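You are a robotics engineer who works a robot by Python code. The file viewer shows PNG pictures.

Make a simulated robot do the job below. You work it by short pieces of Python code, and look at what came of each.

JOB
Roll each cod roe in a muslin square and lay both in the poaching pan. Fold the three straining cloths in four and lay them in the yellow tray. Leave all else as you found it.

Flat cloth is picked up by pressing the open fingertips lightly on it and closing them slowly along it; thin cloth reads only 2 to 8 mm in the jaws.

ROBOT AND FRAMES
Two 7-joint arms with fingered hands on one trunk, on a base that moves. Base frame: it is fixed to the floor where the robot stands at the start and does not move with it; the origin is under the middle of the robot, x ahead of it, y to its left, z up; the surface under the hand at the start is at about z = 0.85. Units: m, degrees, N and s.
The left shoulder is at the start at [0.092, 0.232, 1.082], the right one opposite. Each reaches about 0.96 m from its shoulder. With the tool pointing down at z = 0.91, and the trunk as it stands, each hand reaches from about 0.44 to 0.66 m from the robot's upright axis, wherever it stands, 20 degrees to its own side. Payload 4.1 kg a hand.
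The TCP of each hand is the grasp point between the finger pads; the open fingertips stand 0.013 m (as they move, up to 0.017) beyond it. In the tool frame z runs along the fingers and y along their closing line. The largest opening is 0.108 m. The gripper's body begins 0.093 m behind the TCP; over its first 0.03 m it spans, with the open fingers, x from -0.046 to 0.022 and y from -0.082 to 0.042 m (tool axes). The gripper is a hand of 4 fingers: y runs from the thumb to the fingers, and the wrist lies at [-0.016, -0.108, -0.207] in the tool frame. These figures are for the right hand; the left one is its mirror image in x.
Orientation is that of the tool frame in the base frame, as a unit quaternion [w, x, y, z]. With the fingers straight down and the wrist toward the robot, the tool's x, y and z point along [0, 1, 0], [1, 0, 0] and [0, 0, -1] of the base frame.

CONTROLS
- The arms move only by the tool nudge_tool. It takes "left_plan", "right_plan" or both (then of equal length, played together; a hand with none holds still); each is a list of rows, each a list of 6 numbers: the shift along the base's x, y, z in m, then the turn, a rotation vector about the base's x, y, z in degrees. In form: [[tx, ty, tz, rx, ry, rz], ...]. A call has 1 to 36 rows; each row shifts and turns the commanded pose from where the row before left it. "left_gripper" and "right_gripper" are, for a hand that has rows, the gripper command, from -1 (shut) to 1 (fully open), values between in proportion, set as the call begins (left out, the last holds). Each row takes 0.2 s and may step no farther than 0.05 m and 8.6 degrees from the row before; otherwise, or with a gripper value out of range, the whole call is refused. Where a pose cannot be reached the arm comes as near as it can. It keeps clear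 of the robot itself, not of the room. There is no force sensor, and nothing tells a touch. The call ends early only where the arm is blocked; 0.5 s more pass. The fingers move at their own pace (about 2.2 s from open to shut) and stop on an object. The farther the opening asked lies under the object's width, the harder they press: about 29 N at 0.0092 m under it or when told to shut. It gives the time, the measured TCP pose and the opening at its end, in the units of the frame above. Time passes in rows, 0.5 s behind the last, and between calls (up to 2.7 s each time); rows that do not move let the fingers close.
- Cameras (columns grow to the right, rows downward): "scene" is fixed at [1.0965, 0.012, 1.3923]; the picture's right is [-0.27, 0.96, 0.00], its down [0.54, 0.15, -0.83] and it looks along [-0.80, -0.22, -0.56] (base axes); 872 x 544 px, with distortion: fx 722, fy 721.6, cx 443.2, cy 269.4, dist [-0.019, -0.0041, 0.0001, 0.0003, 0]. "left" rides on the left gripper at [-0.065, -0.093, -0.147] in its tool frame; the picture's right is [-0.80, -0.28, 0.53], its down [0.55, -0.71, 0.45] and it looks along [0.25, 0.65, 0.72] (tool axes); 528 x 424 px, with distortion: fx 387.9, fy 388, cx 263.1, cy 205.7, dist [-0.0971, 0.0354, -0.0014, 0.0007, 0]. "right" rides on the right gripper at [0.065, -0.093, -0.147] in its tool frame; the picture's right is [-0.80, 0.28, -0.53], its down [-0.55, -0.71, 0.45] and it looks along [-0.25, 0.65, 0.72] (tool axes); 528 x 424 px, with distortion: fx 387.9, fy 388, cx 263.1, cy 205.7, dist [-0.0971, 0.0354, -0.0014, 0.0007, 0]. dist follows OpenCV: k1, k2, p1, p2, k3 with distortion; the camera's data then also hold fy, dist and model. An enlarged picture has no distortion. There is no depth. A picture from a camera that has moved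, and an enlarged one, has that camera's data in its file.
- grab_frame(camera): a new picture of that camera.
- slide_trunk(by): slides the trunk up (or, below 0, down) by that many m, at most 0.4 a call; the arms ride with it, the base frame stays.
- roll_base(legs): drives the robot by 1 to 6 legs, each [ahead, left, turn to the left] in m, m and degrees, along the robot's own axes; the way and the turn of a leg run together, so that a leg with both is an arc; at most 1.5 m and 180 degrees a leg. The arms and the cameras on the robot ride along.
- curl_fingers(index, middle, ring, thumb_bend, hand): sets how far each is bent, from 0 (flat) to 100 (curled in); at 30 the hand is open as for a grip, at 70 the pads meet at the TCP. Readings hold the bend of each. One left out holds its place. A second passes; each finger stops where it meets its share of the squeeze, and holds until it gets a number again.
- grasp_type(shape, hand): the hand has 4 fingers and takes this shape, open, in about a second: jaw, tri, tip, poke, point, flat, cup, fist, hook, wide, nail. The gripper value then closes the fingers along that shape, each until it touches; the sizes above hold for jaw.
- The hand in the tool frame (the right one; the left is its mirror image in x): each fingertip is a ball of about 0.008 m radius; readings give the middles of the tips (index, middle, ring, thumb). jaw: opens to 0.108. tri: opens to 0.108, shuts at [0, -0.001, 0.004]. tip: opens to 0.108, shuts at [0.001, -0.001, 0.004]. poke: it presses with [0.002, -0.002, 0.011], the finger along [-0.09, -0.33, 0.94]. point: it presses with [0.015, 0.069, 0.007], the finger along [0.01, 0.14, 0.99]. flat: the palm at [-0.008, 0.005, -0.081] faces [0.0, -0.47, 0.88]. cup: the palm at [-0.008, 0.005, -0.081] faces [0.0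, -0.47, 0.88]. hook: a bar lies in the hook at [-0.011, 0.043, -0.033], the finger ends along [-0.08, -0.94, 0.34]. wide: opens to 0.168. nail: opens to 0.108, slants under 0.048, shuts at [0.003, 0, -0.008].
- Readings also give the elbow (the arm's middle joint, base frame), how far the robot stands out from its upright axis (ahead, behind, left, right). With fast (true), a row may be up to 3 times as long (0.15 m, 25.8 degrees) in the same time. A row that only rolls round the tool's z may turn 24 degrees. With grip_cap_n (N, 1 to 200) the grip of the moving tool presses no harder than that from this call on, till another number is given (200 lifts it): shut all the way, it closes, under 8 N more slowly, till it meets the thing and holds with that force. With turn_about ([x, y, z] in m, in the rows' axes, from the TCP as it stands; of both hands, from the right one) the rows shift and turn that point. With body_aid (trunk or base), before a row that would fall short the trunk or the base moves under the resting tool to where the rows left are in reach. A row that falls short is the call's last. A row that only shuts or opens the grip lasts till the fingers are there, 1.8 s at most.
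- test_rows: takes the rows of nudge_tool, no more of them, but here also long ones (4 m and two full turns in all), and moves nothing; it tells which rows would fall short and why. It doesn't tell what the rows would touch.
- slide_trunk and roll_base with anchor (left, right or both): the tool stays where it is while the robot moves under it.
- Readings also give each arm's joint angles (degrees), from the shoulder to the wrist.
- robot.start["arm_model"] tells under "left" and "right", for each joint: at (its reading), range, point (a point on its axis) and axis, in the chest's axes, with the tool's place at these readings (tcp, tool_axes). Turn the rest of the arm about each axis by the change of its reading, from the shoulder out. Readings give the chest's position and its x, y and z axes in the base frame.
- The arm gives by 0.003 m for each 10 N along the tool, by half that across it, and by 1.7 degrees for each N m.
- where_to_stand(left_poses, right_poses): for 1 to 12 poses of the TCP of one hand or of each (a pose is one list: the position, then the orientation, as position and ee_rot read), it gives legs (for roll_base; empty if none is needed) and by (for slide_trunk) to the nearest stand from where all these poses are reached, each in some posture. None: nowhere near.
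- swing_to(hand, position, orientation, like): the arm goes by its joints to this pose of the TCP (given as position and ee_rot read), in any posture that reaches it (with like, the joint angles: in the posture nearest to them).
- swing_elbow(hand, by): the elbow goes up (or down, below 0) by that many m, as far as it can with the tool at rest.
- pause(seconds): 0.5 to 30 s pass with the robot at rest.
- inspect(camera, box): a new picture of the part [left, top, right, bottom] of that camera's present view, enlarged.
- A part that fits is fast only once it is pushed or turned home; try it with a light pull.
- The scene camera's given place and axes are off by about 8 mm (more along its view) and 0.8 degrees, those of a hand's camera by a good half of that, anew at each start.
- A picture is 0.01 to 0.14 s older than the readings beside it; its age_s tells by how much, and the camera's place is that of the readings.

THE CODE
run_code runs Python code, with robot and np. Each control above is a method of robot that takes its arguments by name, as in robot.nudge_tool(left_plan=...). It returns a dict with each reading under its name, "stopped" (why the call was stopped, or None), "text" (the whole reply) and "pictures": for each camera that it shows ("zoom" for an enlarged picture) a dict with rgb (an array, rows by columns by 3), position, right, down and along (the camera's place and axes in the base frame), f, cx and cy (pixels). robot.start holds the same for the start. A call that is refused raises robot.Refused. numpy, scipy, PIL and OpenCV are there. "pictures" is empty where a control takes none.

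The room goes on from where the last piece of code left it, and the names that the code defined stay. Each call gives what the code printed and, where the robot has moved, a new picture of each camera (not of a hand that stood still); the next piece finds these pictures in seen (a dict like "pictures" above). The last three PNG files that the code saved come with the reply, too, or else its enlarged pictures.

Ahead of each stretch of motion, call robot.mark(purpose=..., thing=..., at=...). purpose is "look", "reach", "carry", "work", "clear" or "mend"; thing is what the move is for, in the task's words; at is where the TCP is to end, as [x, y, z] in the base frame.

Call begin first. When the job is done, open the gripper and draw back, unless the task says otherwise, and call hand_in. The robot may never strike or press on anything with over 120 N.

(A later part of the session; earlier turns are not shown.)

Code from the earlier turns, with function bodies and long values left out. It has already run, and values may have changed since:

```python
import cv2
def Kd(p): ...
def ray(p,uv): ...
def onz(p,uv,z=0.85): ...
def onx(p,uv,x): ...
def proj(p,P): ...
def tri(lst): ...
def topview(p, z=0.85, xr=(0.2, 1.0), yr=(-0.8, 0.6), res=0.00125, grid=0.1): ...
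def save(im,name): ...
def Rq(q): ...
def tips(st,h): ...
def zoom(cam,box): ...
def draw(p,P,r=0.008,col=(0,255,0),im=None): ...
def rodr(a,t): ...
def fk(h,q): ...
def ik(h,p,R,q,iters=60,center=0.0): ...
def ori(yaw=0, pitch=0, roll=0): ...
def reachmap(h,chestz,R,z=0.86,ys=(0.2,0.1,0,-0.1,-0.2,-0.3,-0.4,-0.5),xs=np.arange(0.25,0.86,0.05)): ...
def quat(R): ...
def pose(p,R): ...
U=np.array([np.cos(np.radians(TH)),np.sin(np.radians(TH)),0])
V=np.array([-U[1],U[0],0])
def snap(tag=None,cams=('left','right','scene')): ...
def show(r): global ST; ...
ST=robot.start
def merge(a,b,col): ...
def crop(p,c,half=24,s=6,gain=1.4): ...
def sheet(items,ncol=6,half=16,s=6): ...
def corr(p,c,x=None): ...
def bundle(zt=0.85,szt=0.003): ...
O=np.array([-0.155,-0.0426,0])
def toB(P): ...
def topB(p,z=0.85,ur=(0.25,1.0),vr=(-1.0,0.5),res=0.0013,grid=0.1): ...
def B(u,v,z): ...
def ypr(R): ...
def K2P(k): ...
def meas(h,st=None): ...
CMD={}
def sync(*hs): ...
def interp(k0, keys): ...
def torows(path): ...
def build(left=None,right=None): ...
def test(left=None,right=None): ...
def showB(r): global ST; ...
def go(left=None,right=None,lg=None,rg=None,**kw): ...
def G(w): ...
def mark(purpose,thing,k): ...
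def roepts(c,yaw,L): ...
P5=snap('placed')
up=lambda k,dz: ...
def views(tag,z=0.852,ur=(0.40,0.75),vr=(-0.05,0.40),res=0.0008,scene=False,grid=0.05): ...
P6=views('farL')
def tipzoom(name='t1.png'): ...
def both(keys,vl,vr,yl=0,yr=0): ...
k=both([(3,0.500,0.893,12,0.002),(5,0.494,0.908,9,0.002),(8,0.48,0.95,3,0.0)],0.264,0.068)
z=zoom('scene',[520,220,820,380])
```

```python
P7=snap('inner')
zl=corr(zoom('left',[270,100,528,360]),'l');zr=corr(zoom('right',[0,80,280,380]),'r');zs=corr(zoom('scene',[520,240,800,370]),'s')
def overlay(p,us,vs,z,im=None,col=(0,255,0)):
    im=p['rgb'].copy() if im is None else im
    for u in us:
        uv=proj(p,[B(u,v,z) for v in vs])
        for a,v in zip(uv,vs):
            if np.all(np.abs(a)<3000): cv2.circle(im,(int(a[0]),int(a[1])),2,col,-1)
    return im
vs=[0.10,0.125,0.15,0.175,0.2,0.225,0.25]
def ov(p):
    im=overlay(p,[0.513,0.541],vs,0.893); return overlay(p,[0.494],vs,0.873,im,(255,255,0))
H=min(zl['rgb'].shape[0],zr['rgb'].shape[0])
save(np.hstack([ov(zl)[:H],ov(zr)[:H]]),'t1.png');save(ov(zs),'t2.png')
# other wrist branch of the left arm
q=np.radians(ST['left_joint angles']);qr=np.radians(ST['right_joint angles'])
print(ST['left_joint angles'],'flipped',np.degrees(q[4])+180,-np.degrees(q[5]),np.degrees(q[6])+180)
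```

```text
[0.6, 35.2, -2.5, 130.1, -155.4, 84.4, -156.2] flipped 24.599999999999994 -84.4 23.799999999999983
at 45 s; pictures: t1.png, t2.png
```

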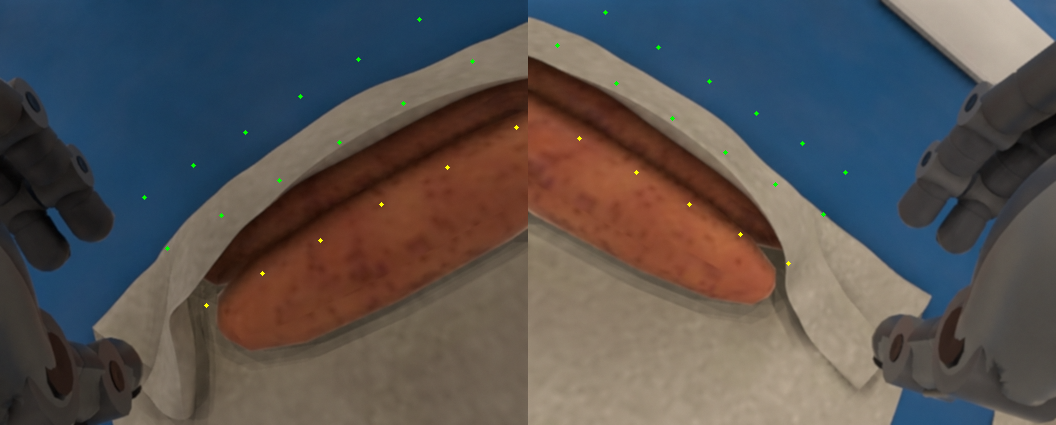

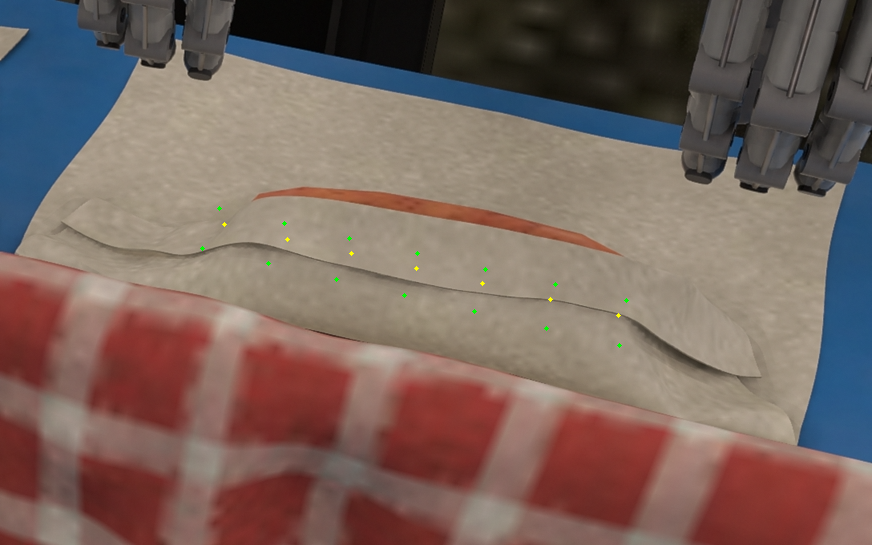

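```python
def section(p,v0,ur=(0.44,0.60),zr_=(0.84,0.93),res=0.0003):
    us=np.arange(ur[0],ur[1],res);zs_=np.arange(zr_[1],zr_[0],-res)
    Ug,Zg=np.meshgrid(us,zs_)
    P=O+Ug.reshape(-1,1)*U+v0*V+Zg.reshape(-1,1)*np.array([0,0,1])
    uv=proj(p,P).astype(np.float32)
    im=cv2.remap(np.ascontiguousarray(p['rgb']),uv[:,0].reshape(Ug.shape),uv[:,1].reshape(Ug.shape),cv2.INTER_LINEAR)
    im=np.clip(im*1.3,0,255).astype(np.uint8)
    for u in np.arange(np.ceil(ur[0]*50)/50,ur[1],0.02):
        x=int((u-ur[0])/res);cv2.line(im,(x,0),(x,im.shape[0]),(255,255,255),1);cv2.putText(im,'%.2f'%u,(x+2,12),0,0.4,(255,255,0),1)
    for z in np.arange(np.ceil(zr_[0]*50)/50,zr_[1],0.02):
        y=int((zr_[1]-z)/res);cv2.line(im,(0,y),(im.shape[1],y),(255,255,255),1);cv2.putText(im,'%.2f'%z,(2,y-2),0,0.4,(255,255,0),1)
    return im
a,b,c=[section(p,0.175) for p in (zl,zr,zs)]
save(np.vstack([np.hstack([a,b]),np.hstack([c,(b//2+c//2)])]),'t1.png')
```

```text
at 45 s; pictures: t1.png
```

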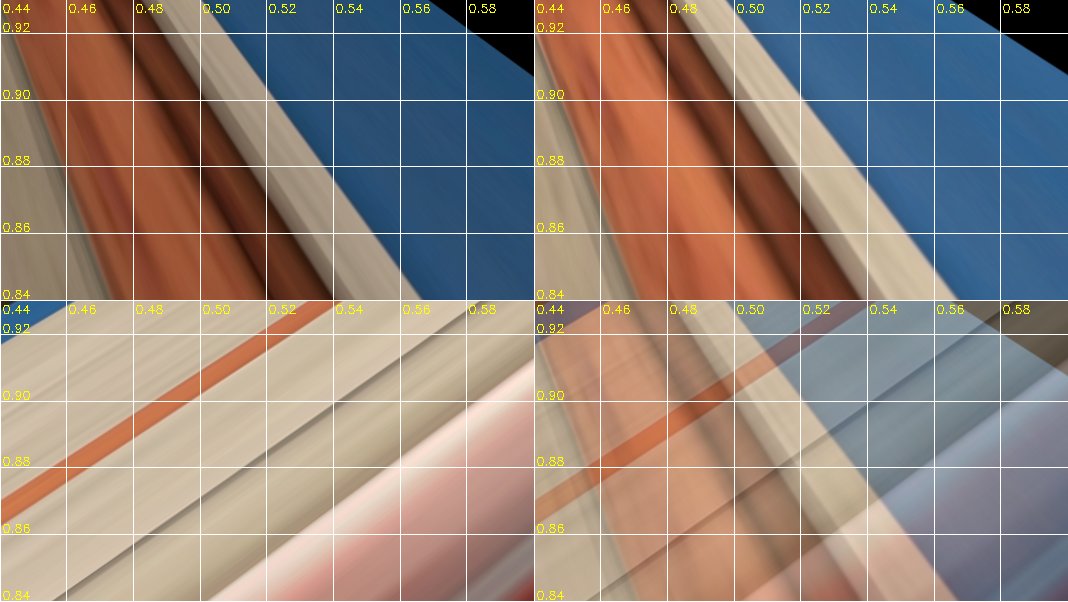

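```python
a=topB(corr(P5['scene'],'s'),0.852,(0.28,0.58),(-0.05,0.40),0.0008,0.05);b=topB(corr(P7['scene'],'s'),0.852,(0.28,0.58),(-0.05,0.40),0.0008,0.05)
c=topB(corr(P7['left'],'l'),0.852,(0.36,0.66),(-0.05,0.40),0.0008,0.05);d=topB(corr(P7['right'],'r'),0.852,(0.36,0.66),(-0.05,0.40),0.0008,0.05)
save(np.vstack([np.hstack([a,b]),np.hstack([c,d])]),'t1.png')
a,b=[section(corr(P6[h],h),v) for h,v in (('left',0.2),('right',0.14))]
c=section(corr(P6['scene'],'s'),0.175);d=section(corr(P5['left'],'l'),0.15)
save(np.vstack([np.hstack([a,b]),np.hstack([c,d])]),'t2.png')
```

```text
at 45 s; pictures: t1.png, t2.png
```

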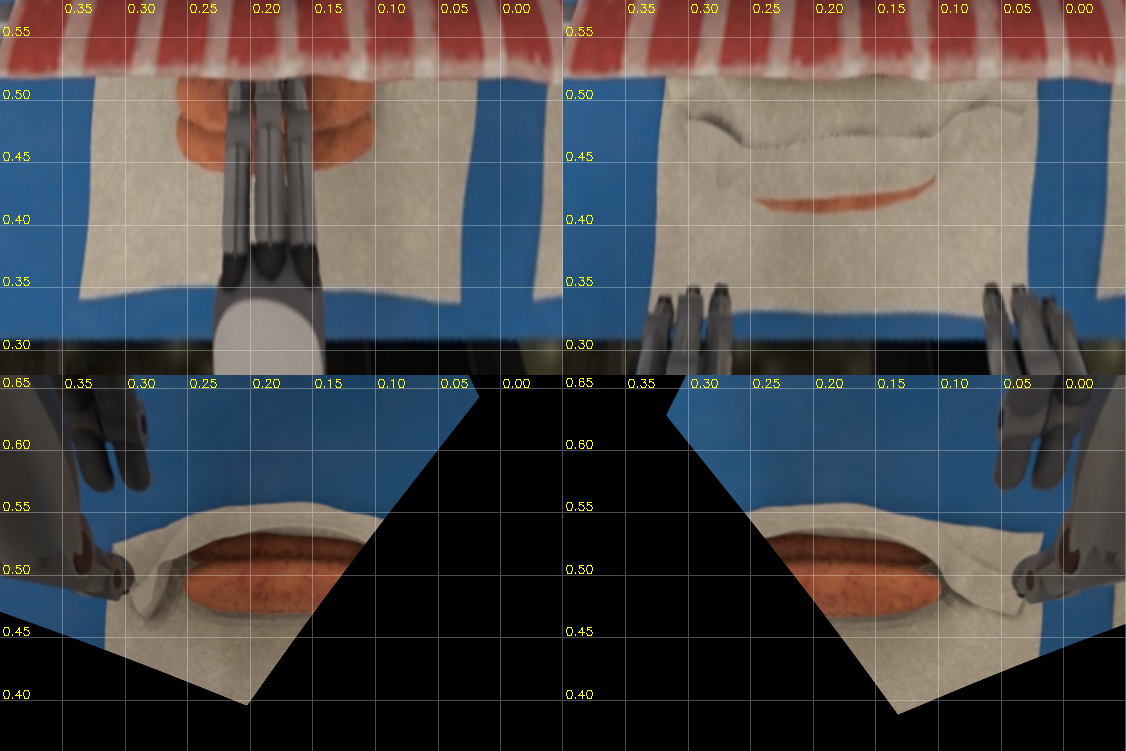

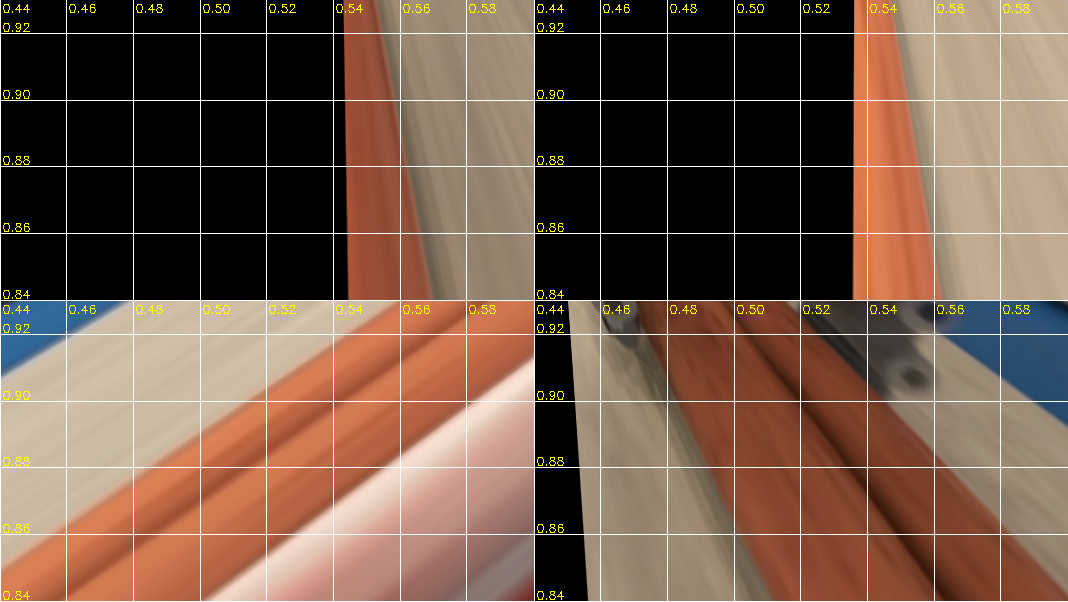

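```python
def chest():
    return np.array(ST['chest position']),np.array(ST['chest axes']).T
def toChest(k):
    p,R=K2P(k);c,A=chest();return A.T@(p-c),A.T@R
def fkB(h,q):
    c,A=chest();p,R,pts,_=fk(h,q);return toB(A@p+c)[0],A@R,toB(pts@A.T+c)
print(fkB('left',np.radians(ST['left_joint angles']))[0],meas('left'))
tgt=[0.40,0.27,0.95,0,0,0]
p,R=toChest(tgt)
for seed in ([15,38,-52,119,0,-76,65],[0,35,-2,130,24,-84,24],[50,55,-80,120,20,-70,90]):
    q,e,_=ik('left',p,R,np.radians(seed),center=0.3);print(np.degrees(q),e)
q,e,_=ik('left',p,R,np.radians([15,38,-52,119,0,-76,65]),center=0.3);qL=np.degrees(q)
q0=np.radians(ST['left_joint angles'])
for s in np.linspace(0,1,9):
    pp,RR,pts=fkB('left',q0+s*(q-q0));print(round(s,2),pp,'wrist',pts[5],'elbow',pts[3])
def fingerpose(uc,zc,v,pitch,yoff=0.024):
    # TCP pose that puts the middle of the finger balls at (uc,zc)
    R=ori(0,pitch,0);d=R@np.array([0,yoff,0.004]);return [uc-d[0],v,zc-d[2],0,pitch,0]
stroke=[(5,fingerpose(0.545,0.925,0.18,-15)),(8,fingerpose(0.536,0.897,0.18,-18)),(11,fingerpose(0.51,0.900,0.18,-18)),(14,fingerpose(0.48,0.899,0.18,-18)),(17,fingerpose(0.455,0.888,0.18,-18)),(20,fingerpose(0.435,0.90,0.16,-12))]
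test(left=[(5,[0.45,0.36,0.97,0,0,0])],right=stroke);
```

```text
[0.4751 0.2661 0.952 ] [ 0.4781  0.2655  0.9506 -0.0815  3.2446  0.0469]
[ -4.5636 -21.2811   6.7198 142.2811 -10.6597 -98.0074 -21.9524] 0.0012890551520784216
[ -4.5636 -21.2811   6.7198 142.2811 -10.6597 -98.0074 -21.9524] 0.0012890551520785
[  80.8041   70.5642 -145.2811  142.2811  -13.471   -66.8008  133.4655] 0.003470632489256409
0.0 [0.4751 0.2661 0.952 ] wrist [0.3549 0.2831 1.1522] elbow [0.1045 0.4618 1.0184]
0.12 [0.4896 0.1302 1.058 ] wrist [0.3372 0.2676 1.1709] elbow [0.1002 0.4222 0.9939]
0.25 [0.4755 0.0892 1.2194] wrist [0.3216 0.263  1.1885] elbow [0.0956 0.38   0.9743]
0.38 [0.4519 0.1643 1.3553] wrist [0.3088 0.2671 1.2011] elbow [0.0911 0.3357 0.9601]
0.5 [0.4367 0.3084 1.3927] wrist [0.2992 0.2764 1.2059] elbow [0.0867 0.29   0.9514]
0.62 [0.4356 0.4347 1.3139] wrist [0.293  0.2865 1.2022] elbow [0.0826 0.2436 0.9484]
0.75 [0.4399 0.4714 1.1652] wrist [0.2901 0.2933 1.1908] elbow [0.0791 0.1972 0.951 ]
0.88 [0.433  0.4026 1.024 ] wrist [0.2902 0.2937 1.1743] elbow [0.0763 0.1515 0.9593]
1.0 [0.4009 0.2699 0.9493] wrist [0.293  0.2859 1.1565] elbow [0.0743 0.1071 0.973 ]
TEST: every row is in reach
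left fingertips at the last pose, as now bent (base frame): [[0.358, 0.247, 0.967], [0.36, 0.266, 0.967], [0.363, 0.282, 0.971], [0.311, 0.264, 0.968]]
right fingertips at the last pose, as now bent (base frame): [[0.296, 0.072, 0.901], [0.294, 0.053, 0.901], [0.292, 0.036, 0.905], [0.247, 0.067, 0.912]]
at 45 s; pictures: scene
```

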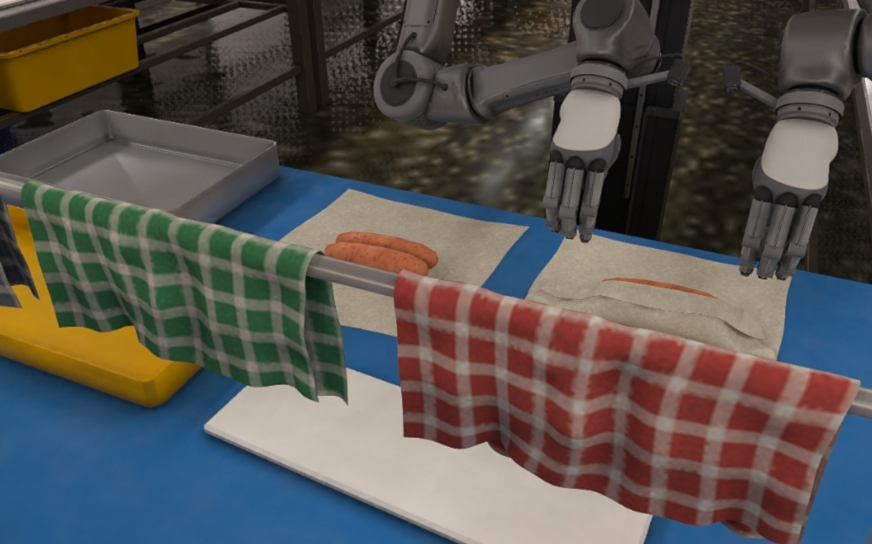

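```python
s0=fingerpose(0.527,0.8985,0.178,-18)
mark('reach','muslin square',s0)
r=go(left=[(6,[0.43,0.37,0.94,0,0,0])],right=[(2,[0.487,0.075,0.95,0,-2,0]),(6,fingerpose(0.535,0.922,0.175,-16)),(9,s0)])
print(toB(tips(r,'right')),r['right_fingertips'])
z=zoom('scene',[520,220,820,380]);save(z['rgb'],'t2.png')
z=zoom('right',[100,150,400,390]);save(z['rgb'],'t1.png')
```

```text
t 47.3 stopped None chest z 1.3331
  left [0.4278 0.3714 0.9401] [-0.1  0.2  0.1] err mm [-2.2  1.4  0.1] w 0.0334 bend [58.0, 58.0, 58.0, 58.0] q [-12.1, 56.9, 2.1, 126.4, -139.2, 66.7, -152.4]
  right [0.505  0.1793 0.9096] [ -0.  -17.7  -0.2] err mm [-0.4  1.3 -0.1] w 0.0349 bend [58.0, 58.0, 58.0, 57.0] q [48.3, -2.0, -66.8, 87.8, 24.4, -99.1, 82.8]
  >> left joints allow a turn about the tool's z of: [20.0, -60.0] | right joints allow a turn about the tool's z of: [70.0, -140.0]
[[0.5266 0.1881 0.8983]
 [0.5261 0.1695 0.8984]
 [0.5281 0.1525 0.9034]
 [0.4807 0.1779 0.9148]] [[0.0088, 0.024, 0.0042], [-0.0098, 0.0235, 0.0043], [-0.0268, 0.0239, -0.001], [-0.0014, -0.0248, 0.0024]]
at 47 s; pictures: scene, right, left, t2.png, t1.png
```

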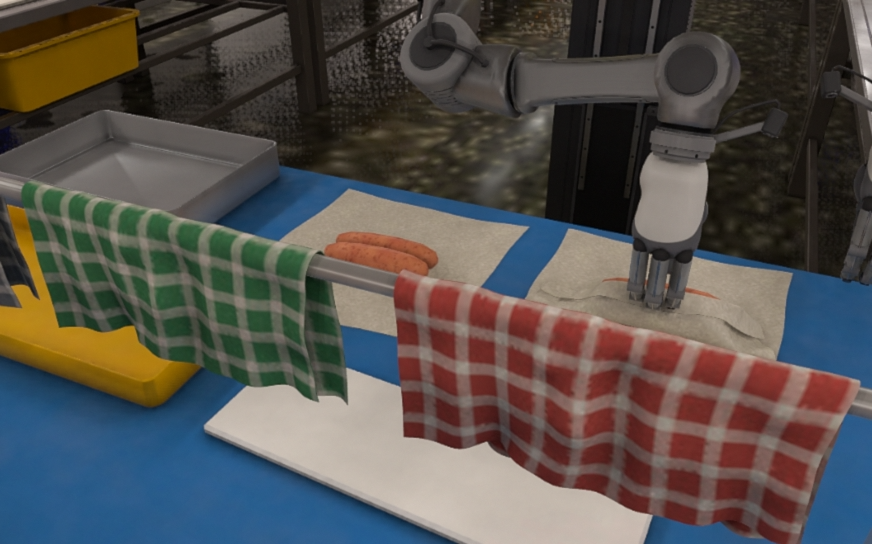

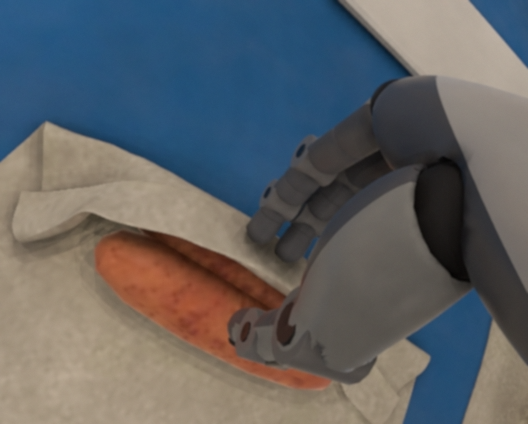

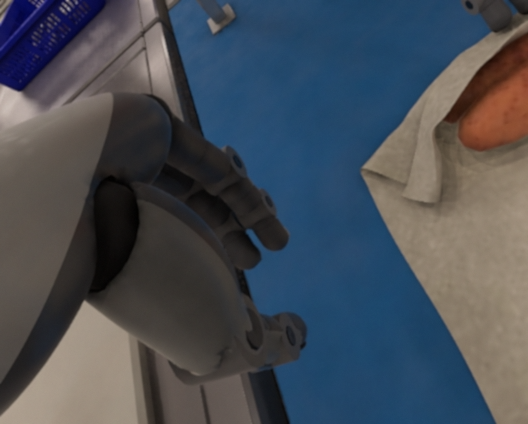

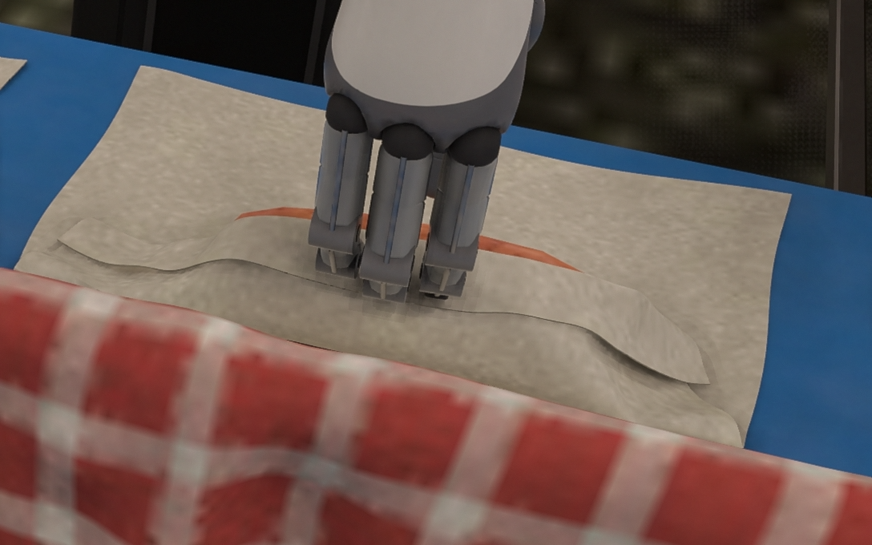

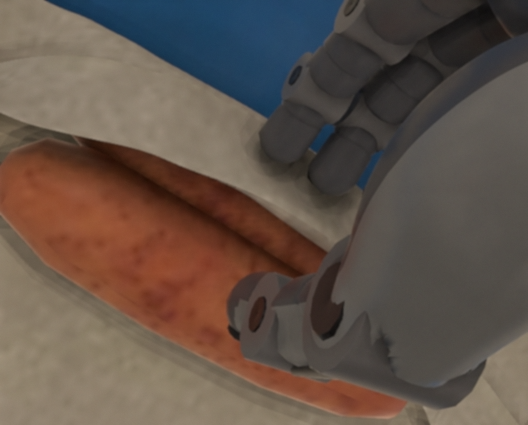

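```python
mark('work','muslin square',fingerpose(0.46,0.893,0.178,-18))
r=go(right=[(3,fingerpose(0.508,0.900,0.178,-18)),(6,fingerpose(0.483,0.899,0.178,-18))])
print(toB(tips(r,'right')))
z=zoom('scene',[520,220,820,380]);save(z['rgb'],'t2.png')
z=zoom('right',[0,110,400,420]);save(z['rgb'],'t1.png')
```

```text
t 48.9 stopped None chest z 1.3326
  left [0.4276 0.3711 0.9399] [-0.1  0.2  0.1] err mm [-2.4  1.1 -0.1] w 0.0334 bend [58.0, 58.0, 58.0, 58.0] q [-12.1, 56.9, 2.1, 126.4, -139.2, 66.7, -152.4]
  right [0.4602 0.1801 0.9131] [ -0.  -17.4  -0. ] err mm [-1.2  2.1  2.9] w 0.0336 bend [59.0, 58.0, 58.0, 57.0] q [52.8, 2.0, -76.1, 96.6, 31.2, -99.5, 95.5]
  >> right joints allow a turn about the tool's z of: [90.0, -170.0]
[[0.4798 0.1888 0.9019]
 [0.4814 0.1703 0.902 ]
 [0.4834 0.1533 0.9069]
 [0.4359 0.1787 0.9182]]
at 49 s; pictures: scene, right, t2.png, t1.png
```

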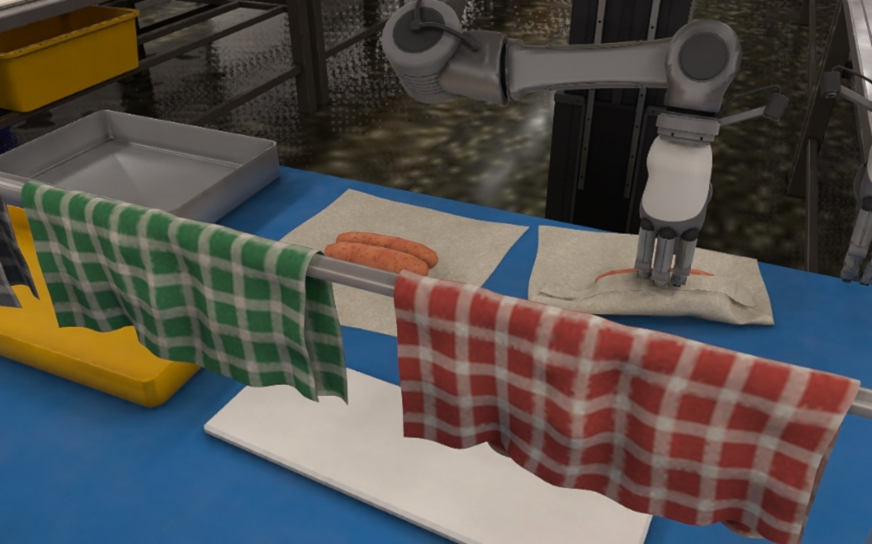

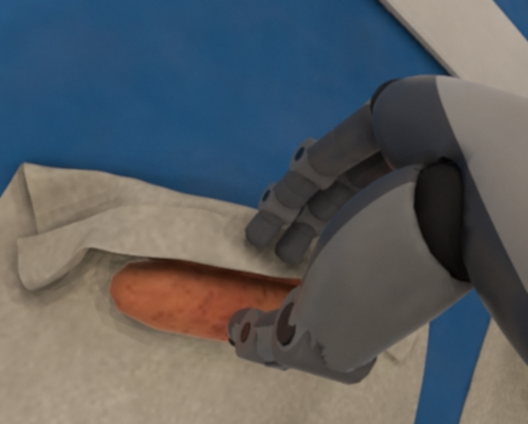

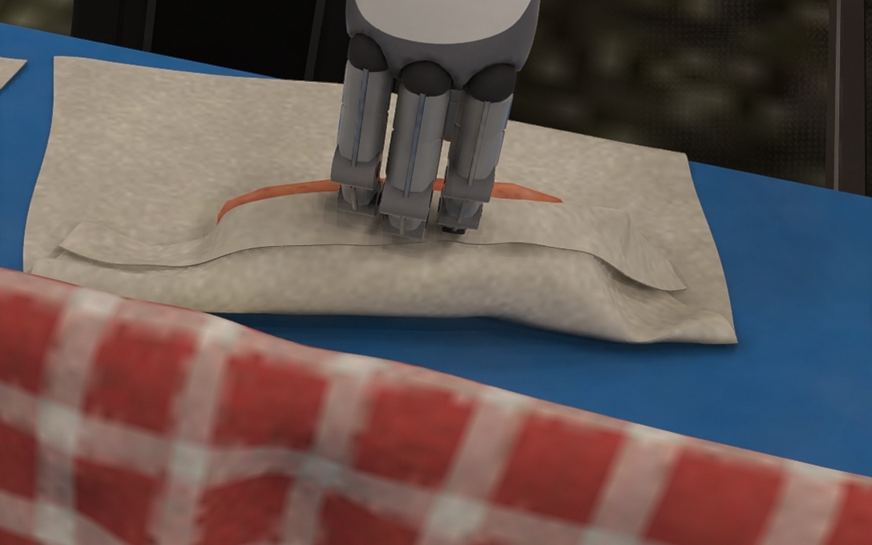

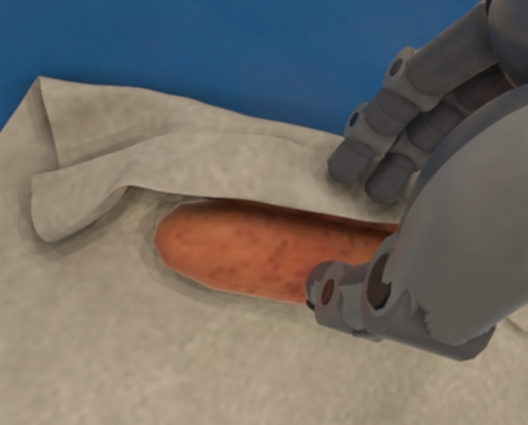

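```python
P8=snap('slid')
a=topB(corr(P8['scene'],'s'),0.852,(0.26,0.58),(-0.05,0.40),0.0008,0.05);b=topB(corr(P8['scene'],'s'),0.89,(0.26,0.58),(-0.05,0.40),0.0008,0.05)
c=topB(corr(P8['right'],'r'),0.852,(0.26,0.58),(-0.05,0.40),0.0008,0.05);d=topB(corr(P8['right'],'r'),0.89,(0.26,0.58),(-0.05,0.40),0.0008,0.05)
for im in (a,b,c,d):
    for t in toB(tips(ST,'right')): cv2.circle(im,(int((0.40-t[1])/0.0008),int((0.58-t[0])/0.0008)),3,(0,255,0),-1)
save(np.vstack([np.hstack([a,b]),np.hstack([c,d])]),'t1.png')
zs=corr(zoom('scene',[520,210,800,350]),'s');zr=corr(zoom('right',[60,160,360,400]),'r')
b,c=[section(p,0.205,ur=(0.40,0.56)) for p in (zr,zs)]
save(np.vstack([np.hstack([b,c]),np.hstack([b//2+c//2,c*0])]),'t2.png')
save(P8['left']['rgb'],'t3.png')
```

```text
at 49 s; pictures: t1.png, t2.png, t3.png
```

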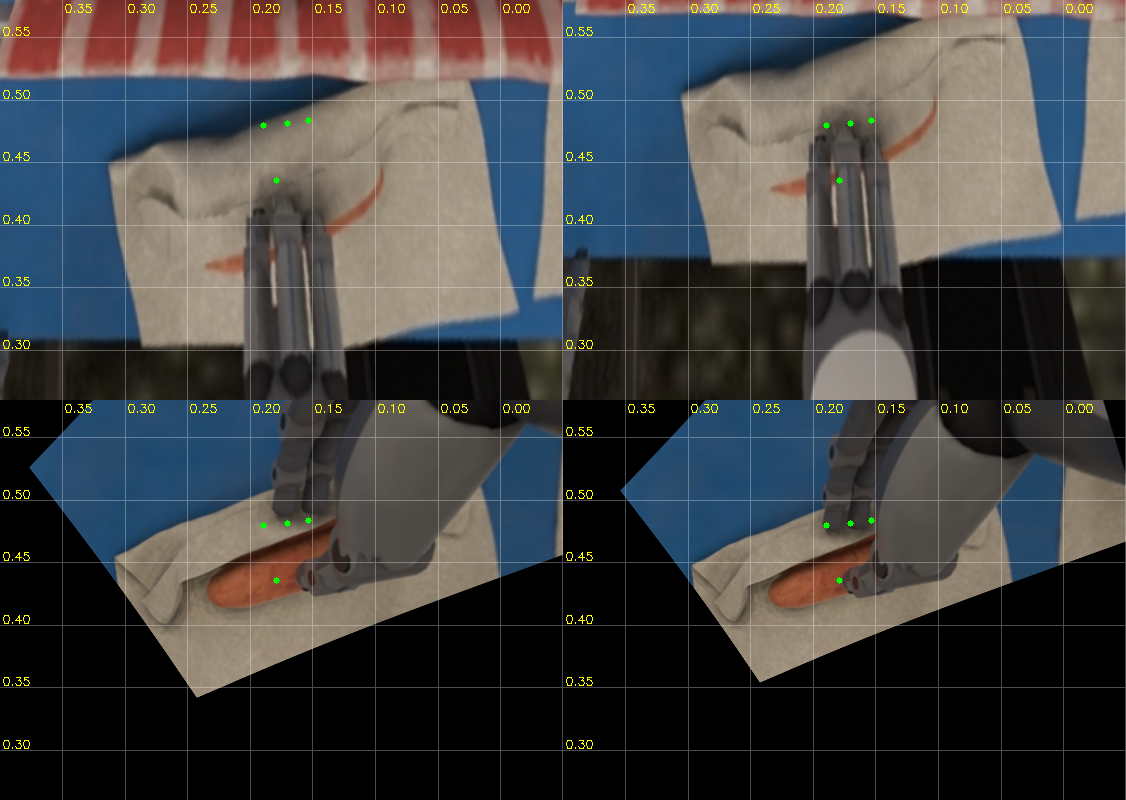

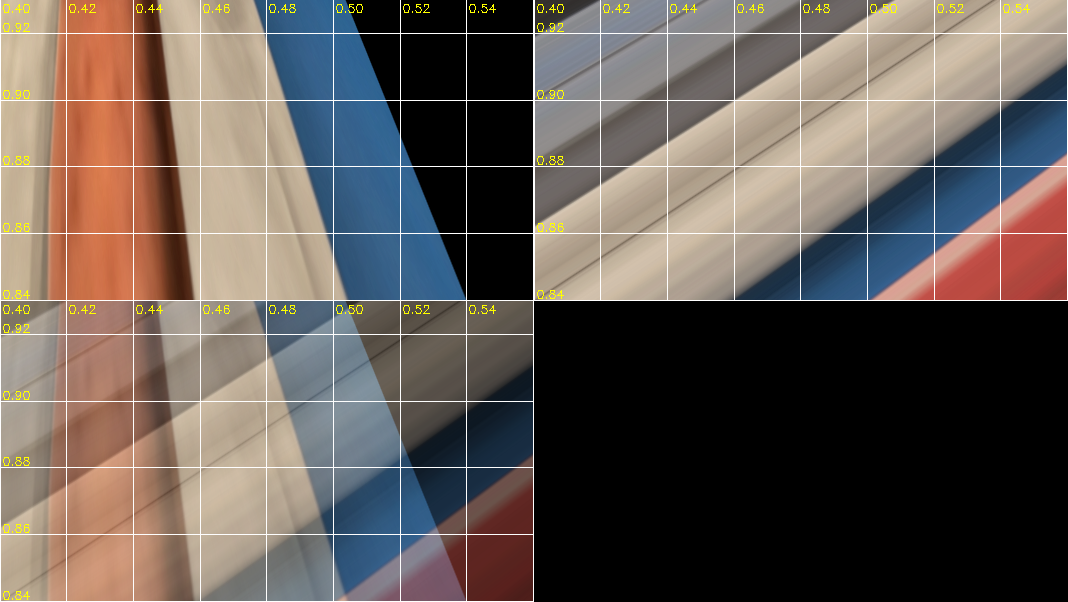

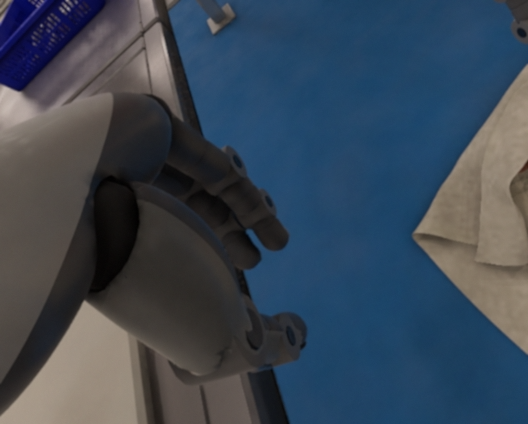

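```python
def fpose(uc,vc,zc,yaw,pitch,yoff=0.024,roll=0):
    R=ori(yaw,pitch,roll);d=R@np.array([0,yoff,0.004]);return [uc-d[0],vc-d[1],zc-d[2],yaw,pitch,roll]
mark('mend','muslin square',fpose(0.425,0.166,0.897,12,-18))
k=[(2,fpose(0.481,0.178,0.9028,8,-18)),(5,fpose(0.462,0.174,0.9022,12,-18)),(8,fpose(0.44,0.169,0.9022,12,-18)),(11,fpose(0.42,0.165,0.897,12,-18))]
test(right=k)
r=go(right=k)
print(toB(tips(r,'right')))
z=zoom('scene',[500,200,800,360]);save(z['rgb'],'t2.png')
z=zoom('right',[0,50,460,420]);save(z['rgb'],'t1.png')
```

```text
TEST: every row is in reach
right fingertips at the last pose, as now bent (base frame): [[0.279, 0.078, 0.898], [0.281, 0.06, 0.898], [0.284, 0.043, 0.902], [0.235, 0.064, 0.914]]
t 51.8 stopped None chest z 1.3324
  left [0.4275 0.3711 0.94  ] [-0.1  0.2  0.1] err mm [-2.5  1.1  0. ] w 0.0334 bend [58.0, 58.0, 58.0, 58.0] q [-12.1, 57.0, 2.2, 126.4, -139.1, 66.7, -152.4]
  right [0.3988 0.1632 0.9099] [ 12.2 -17.9  -0. ] err mm [-0.1  2.7  1.7] w 0.0342 bend [58.0, 58.0, 58.0, 57.0] q [53.3, 6.3, -83.3, 108.5, 32.6, -98.1, 94.5]
  >> right joints allow a turn about the tool's z of: [80.0, -250.0]
[[0.4179 0.1764 0.8974]
 [0.4214 0.1581 0.8986]
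 [0.427  0.1419 0.9035]
 [0.3753 0.1567 0.9152]]
at 52 s; pictures: scene, right, t2.png, t1.png
```

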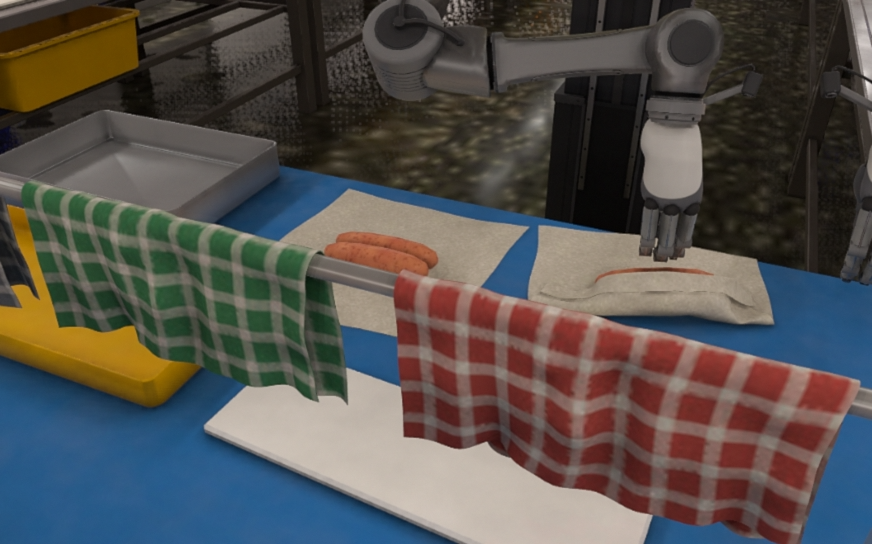

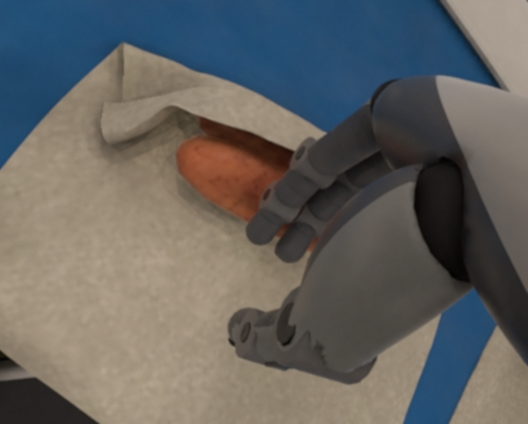

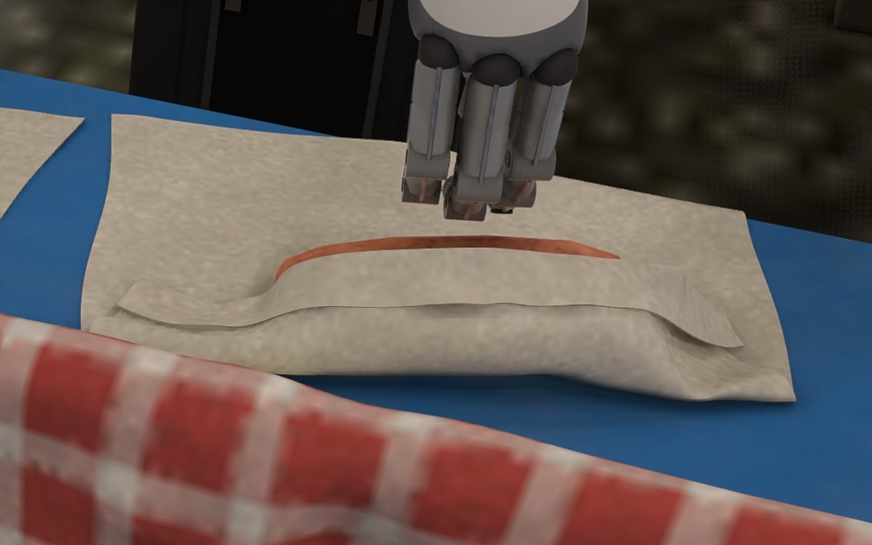

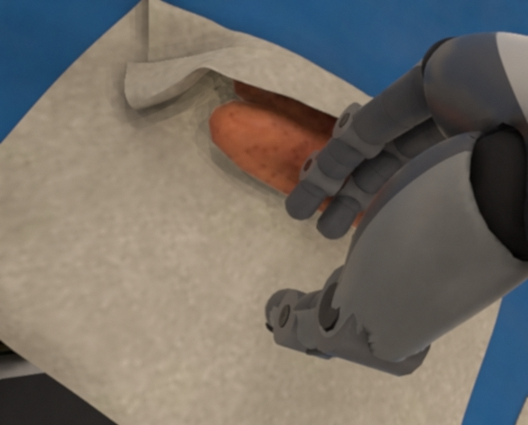

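```python
g=[0.461,0.172,0.8755,12,2,0]
mark('mend','cod roe',g)
k=[(3,[0.415,0.165,0.935,12,-10,0]),(7,[0.458,0.171,0.925,12,0,0]),(11,g)]
test(right=k)
r=go(right=k,rg=G(0.10))
if abs((meas('right')-CMD['right'])[2])<0.004:
    r=go(right=[(1,g)],rg=-1,grip_cap_n=8)
z=zoom('scene',[500,200,800,360]);save(z['rgb'],'t2.png')
```

```text
TEST: every row is in reach
right fingertips at the last pose, as now bent (base frame): [[0.345, 0.083, 0.872], [0.347, 0.064, 0.873], [0.348, 0.047, 0.877], [0.297, 0.068, 0.872]]
t 54.5 stopped None chest z 1.3326
  left [0.4276 0.3711 0.94  ] [-0.1  0.2  0.1] err mm [-2.4  1.1  0. ] w 0.0334 bend [58.0, 58.0, 58.0, 58.0] q [-12.1, 56.9, 2.1, 126.4, -139.1, 66.7, -152.4]
  right [0.4588 0.1737 0.8767] [12.2  2.1 -0.1] err mm [-2.2  1.7  1.2] w 0.0999 bend [33.0, 33.0, 33.0, 33.0] q [54.0, 6.8, -94.0, 100.6, 10.9, -88.7, 100.3]
  >> right joints allow a turn about the tool's z of: [80.0, -190.0]
t 56.2 stopped None chest z 1.3326
  left [0.4277 0.3713 0.9399] [-0.1  0.2  0.1] err mm [-2.3  1.3 -0.1] w 0.0334 bend [58.0, 58.0, 58.0, 58.0] q [-12.1, 56.9, 2.1, 126.4, -139.1, 66.7, -152.4]
  right [0.4588 0.1738 0.8767] [12.2  2.1  0.1] err mm [-2.2  1.8  1.2] w 0.0683 bend [49.0, 48.0, 49.0, 41.0] q [54.1, 6.7, -94.0, 100.5, 11.0, -88.7, 100.2]
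  >> right joints allow a turn about the tool's z of: [80.0, -190.0]
at 56 s; pictures: scene, right, t2.png
```

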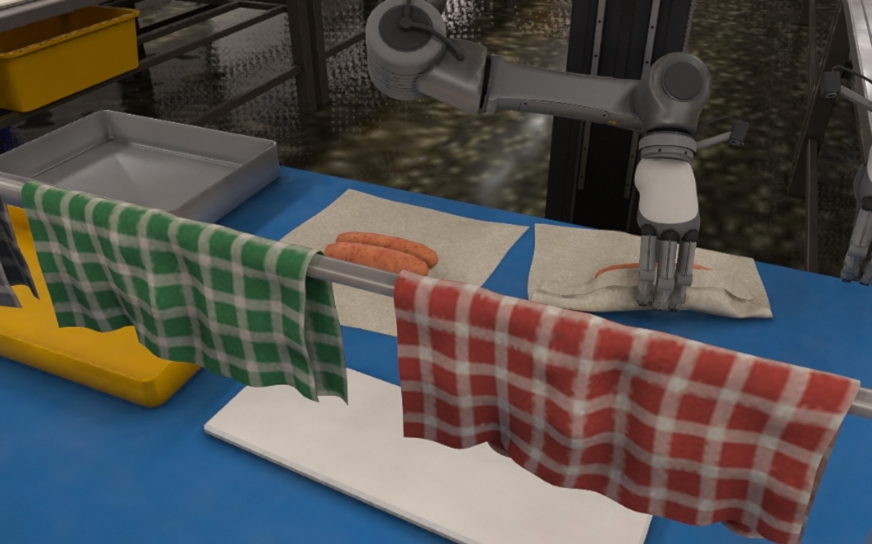

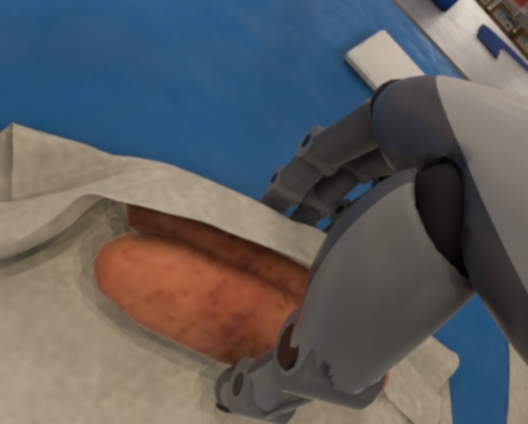

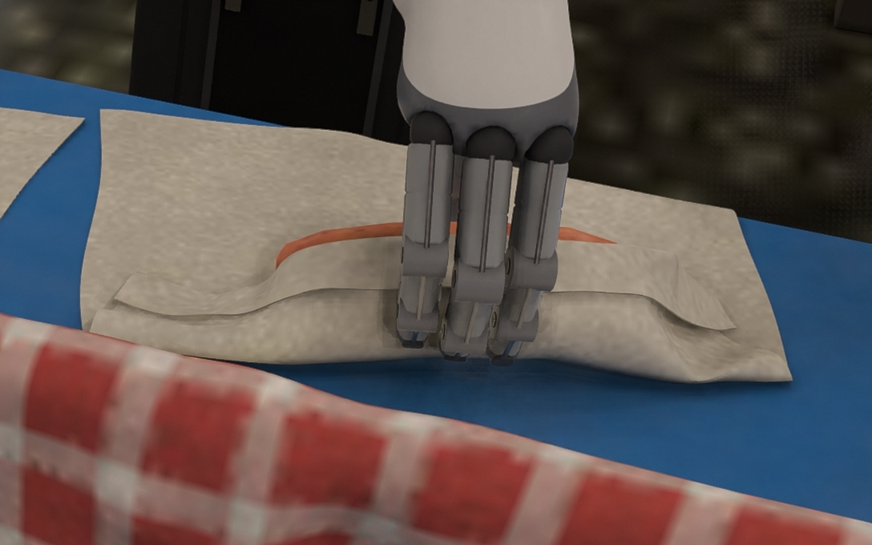

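```python
g2=[0.548,0.174,0.8755,0,2,0]
mark('mend','cod roe',g2)
r=go(right=[(3,[0.487,0.176,0.877,9,2,0]),(8,g2)])
mark('clear','cod roe',up(g2,0.06))
r=go(right=[(2,g2),(6,[0.535,0.168,0.937,0,1,0])],rg=G(0.094))
P9=snap('back')
a=topB(corr(P9['scene'],'s'),0.852,(0.28,0.60),(-0.05,0.40),0.0008,0.05);b=topB(corr(P9['right'],'r'),0.872,(0.28,0.60),(-0.05,0.40),0.0008,0.05)
c=topB(corr(P9['left'],'l'),0.852,(0.28,0.60),(-0.05,0.40),0.0008,0.05)
save(np.vstack([np.hstack([a,b]),np.hstack([c,c*0])]),'t1.png')
```

```text
t 58.3 stopped None chest z 1.3329
  left [0.4275 0.3711 0.94  ] [-0.1  0.2  0.1] err mm [-2.5  1.1  0. ] w 0.0334 bend [58.0, 58.0, 58.0, 58.0] q [-12.1, 56.9, 2.1, 126.3, -139.2, 66.6, -152.4]
  right [0.5453 0.1759 0.8784] [0.1 2.  0. ] err mm [-2.7  1.9  2.9] w 0.0624 bend [58.0, 58.0, 58.0, 35.0] q [56.2, 3.3, -87.3, 85.8, 15.3, -86.7, 101.1]
  >> right joints allow a turn about the tool's z of: [50.0, -100.0]
t 60.6 stopped None chest z 1.333
  left [0.4272 0.3712 0.9404] [-0.1  0.2  0.1] err mm [-2.8  1.2  0.4] w 0.0334 bend [58.0, 58.0, 58.0, 58.0] q [-12.2, 57.0, 2.2, 126.4, -139.1, 66.6, -152.4]
  right [0.5337 0.1705 0.9388] [ 0.2  1.3 -0.2] err mm [-1.3  2.5  1.8] w 0.0965 bend [35.0, 35.0, 35.0, 34.0] q [59.4, 5.7, -83.5, 96.1, 19.3, -95.2, 100.3]
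  >> right joints allow a turn about the tool's z of: [80.0, -90.0]
at 61 s; pictures: scene, right, t1.png
```

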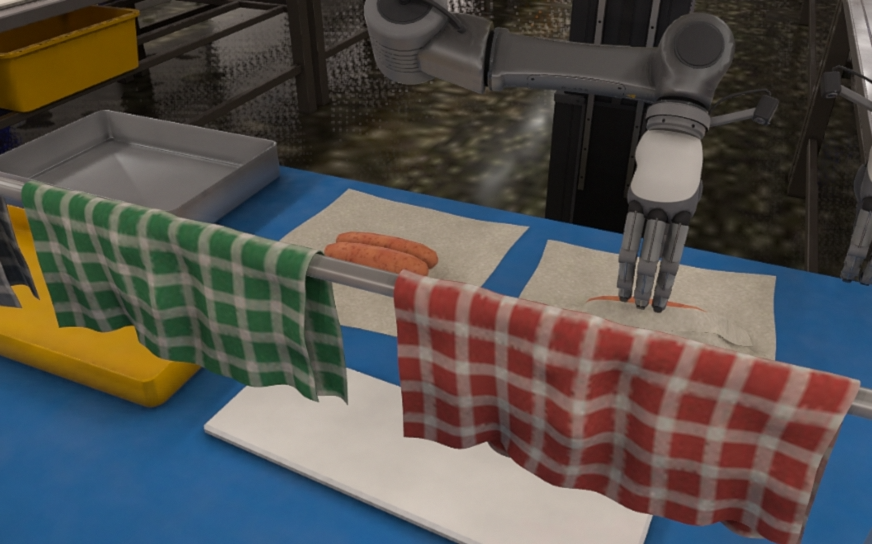

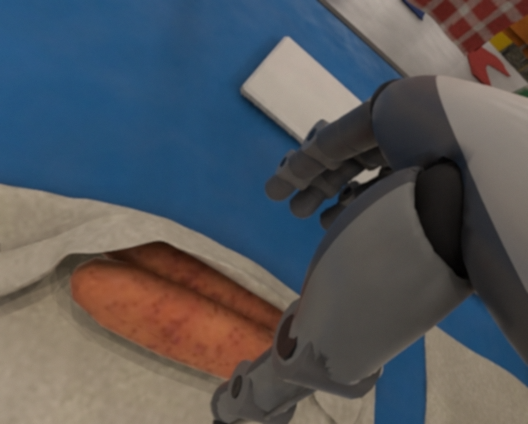

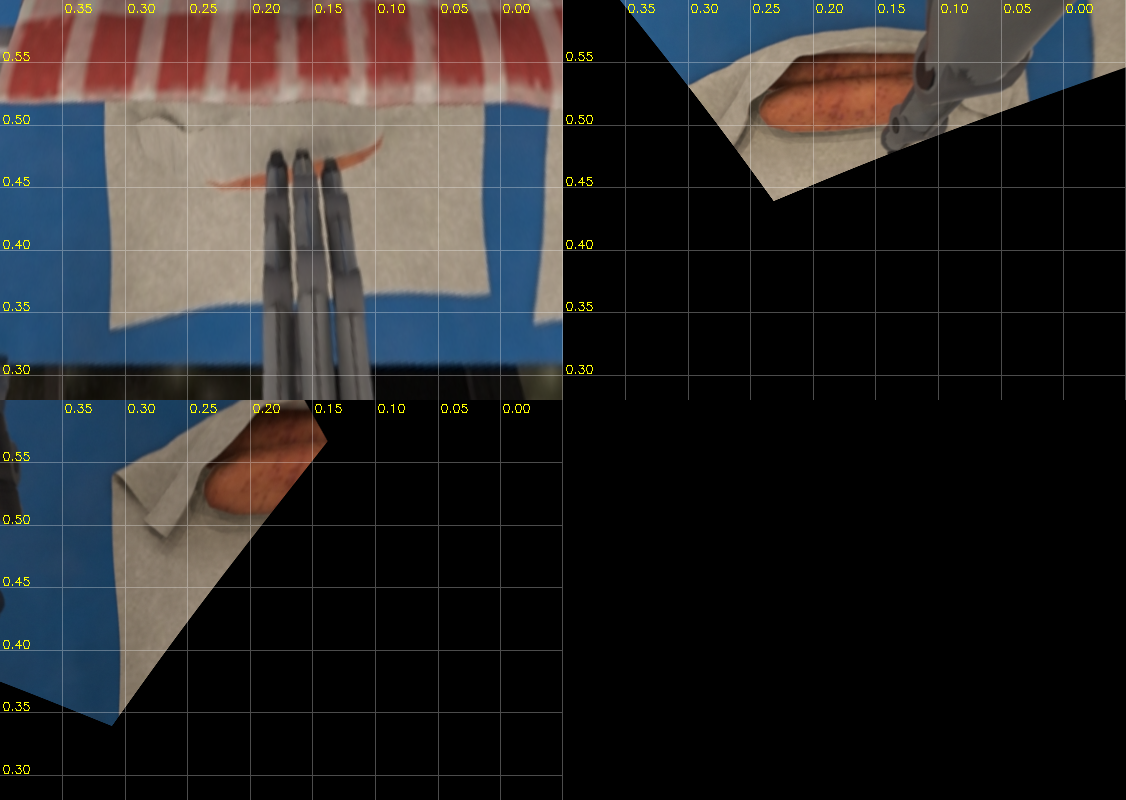

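```python
zs=corr(zoom('scene',[540,260,800,380]),'s');zr=corr(zoom('right',[0,160,330,420]),'r');zl=corr(zoom('left',[330,0,528,230]),'l')
b,c,d=[section(p,0.19,ur=(0.47,0.63)) for p in (zr,zs,zl)]
save(np.vstack([np.hstack([b,c]),np.hstack([b//2+c//2,d])]),'t2.png')
save(zs['rgb'],'t1.png');save(np.hstack([zr['rgb'][:410],zl['rgb'][:410]]),'t3.png')
```

```text
at 61 s; pictures: t2.png, t1.png, t3.png
```

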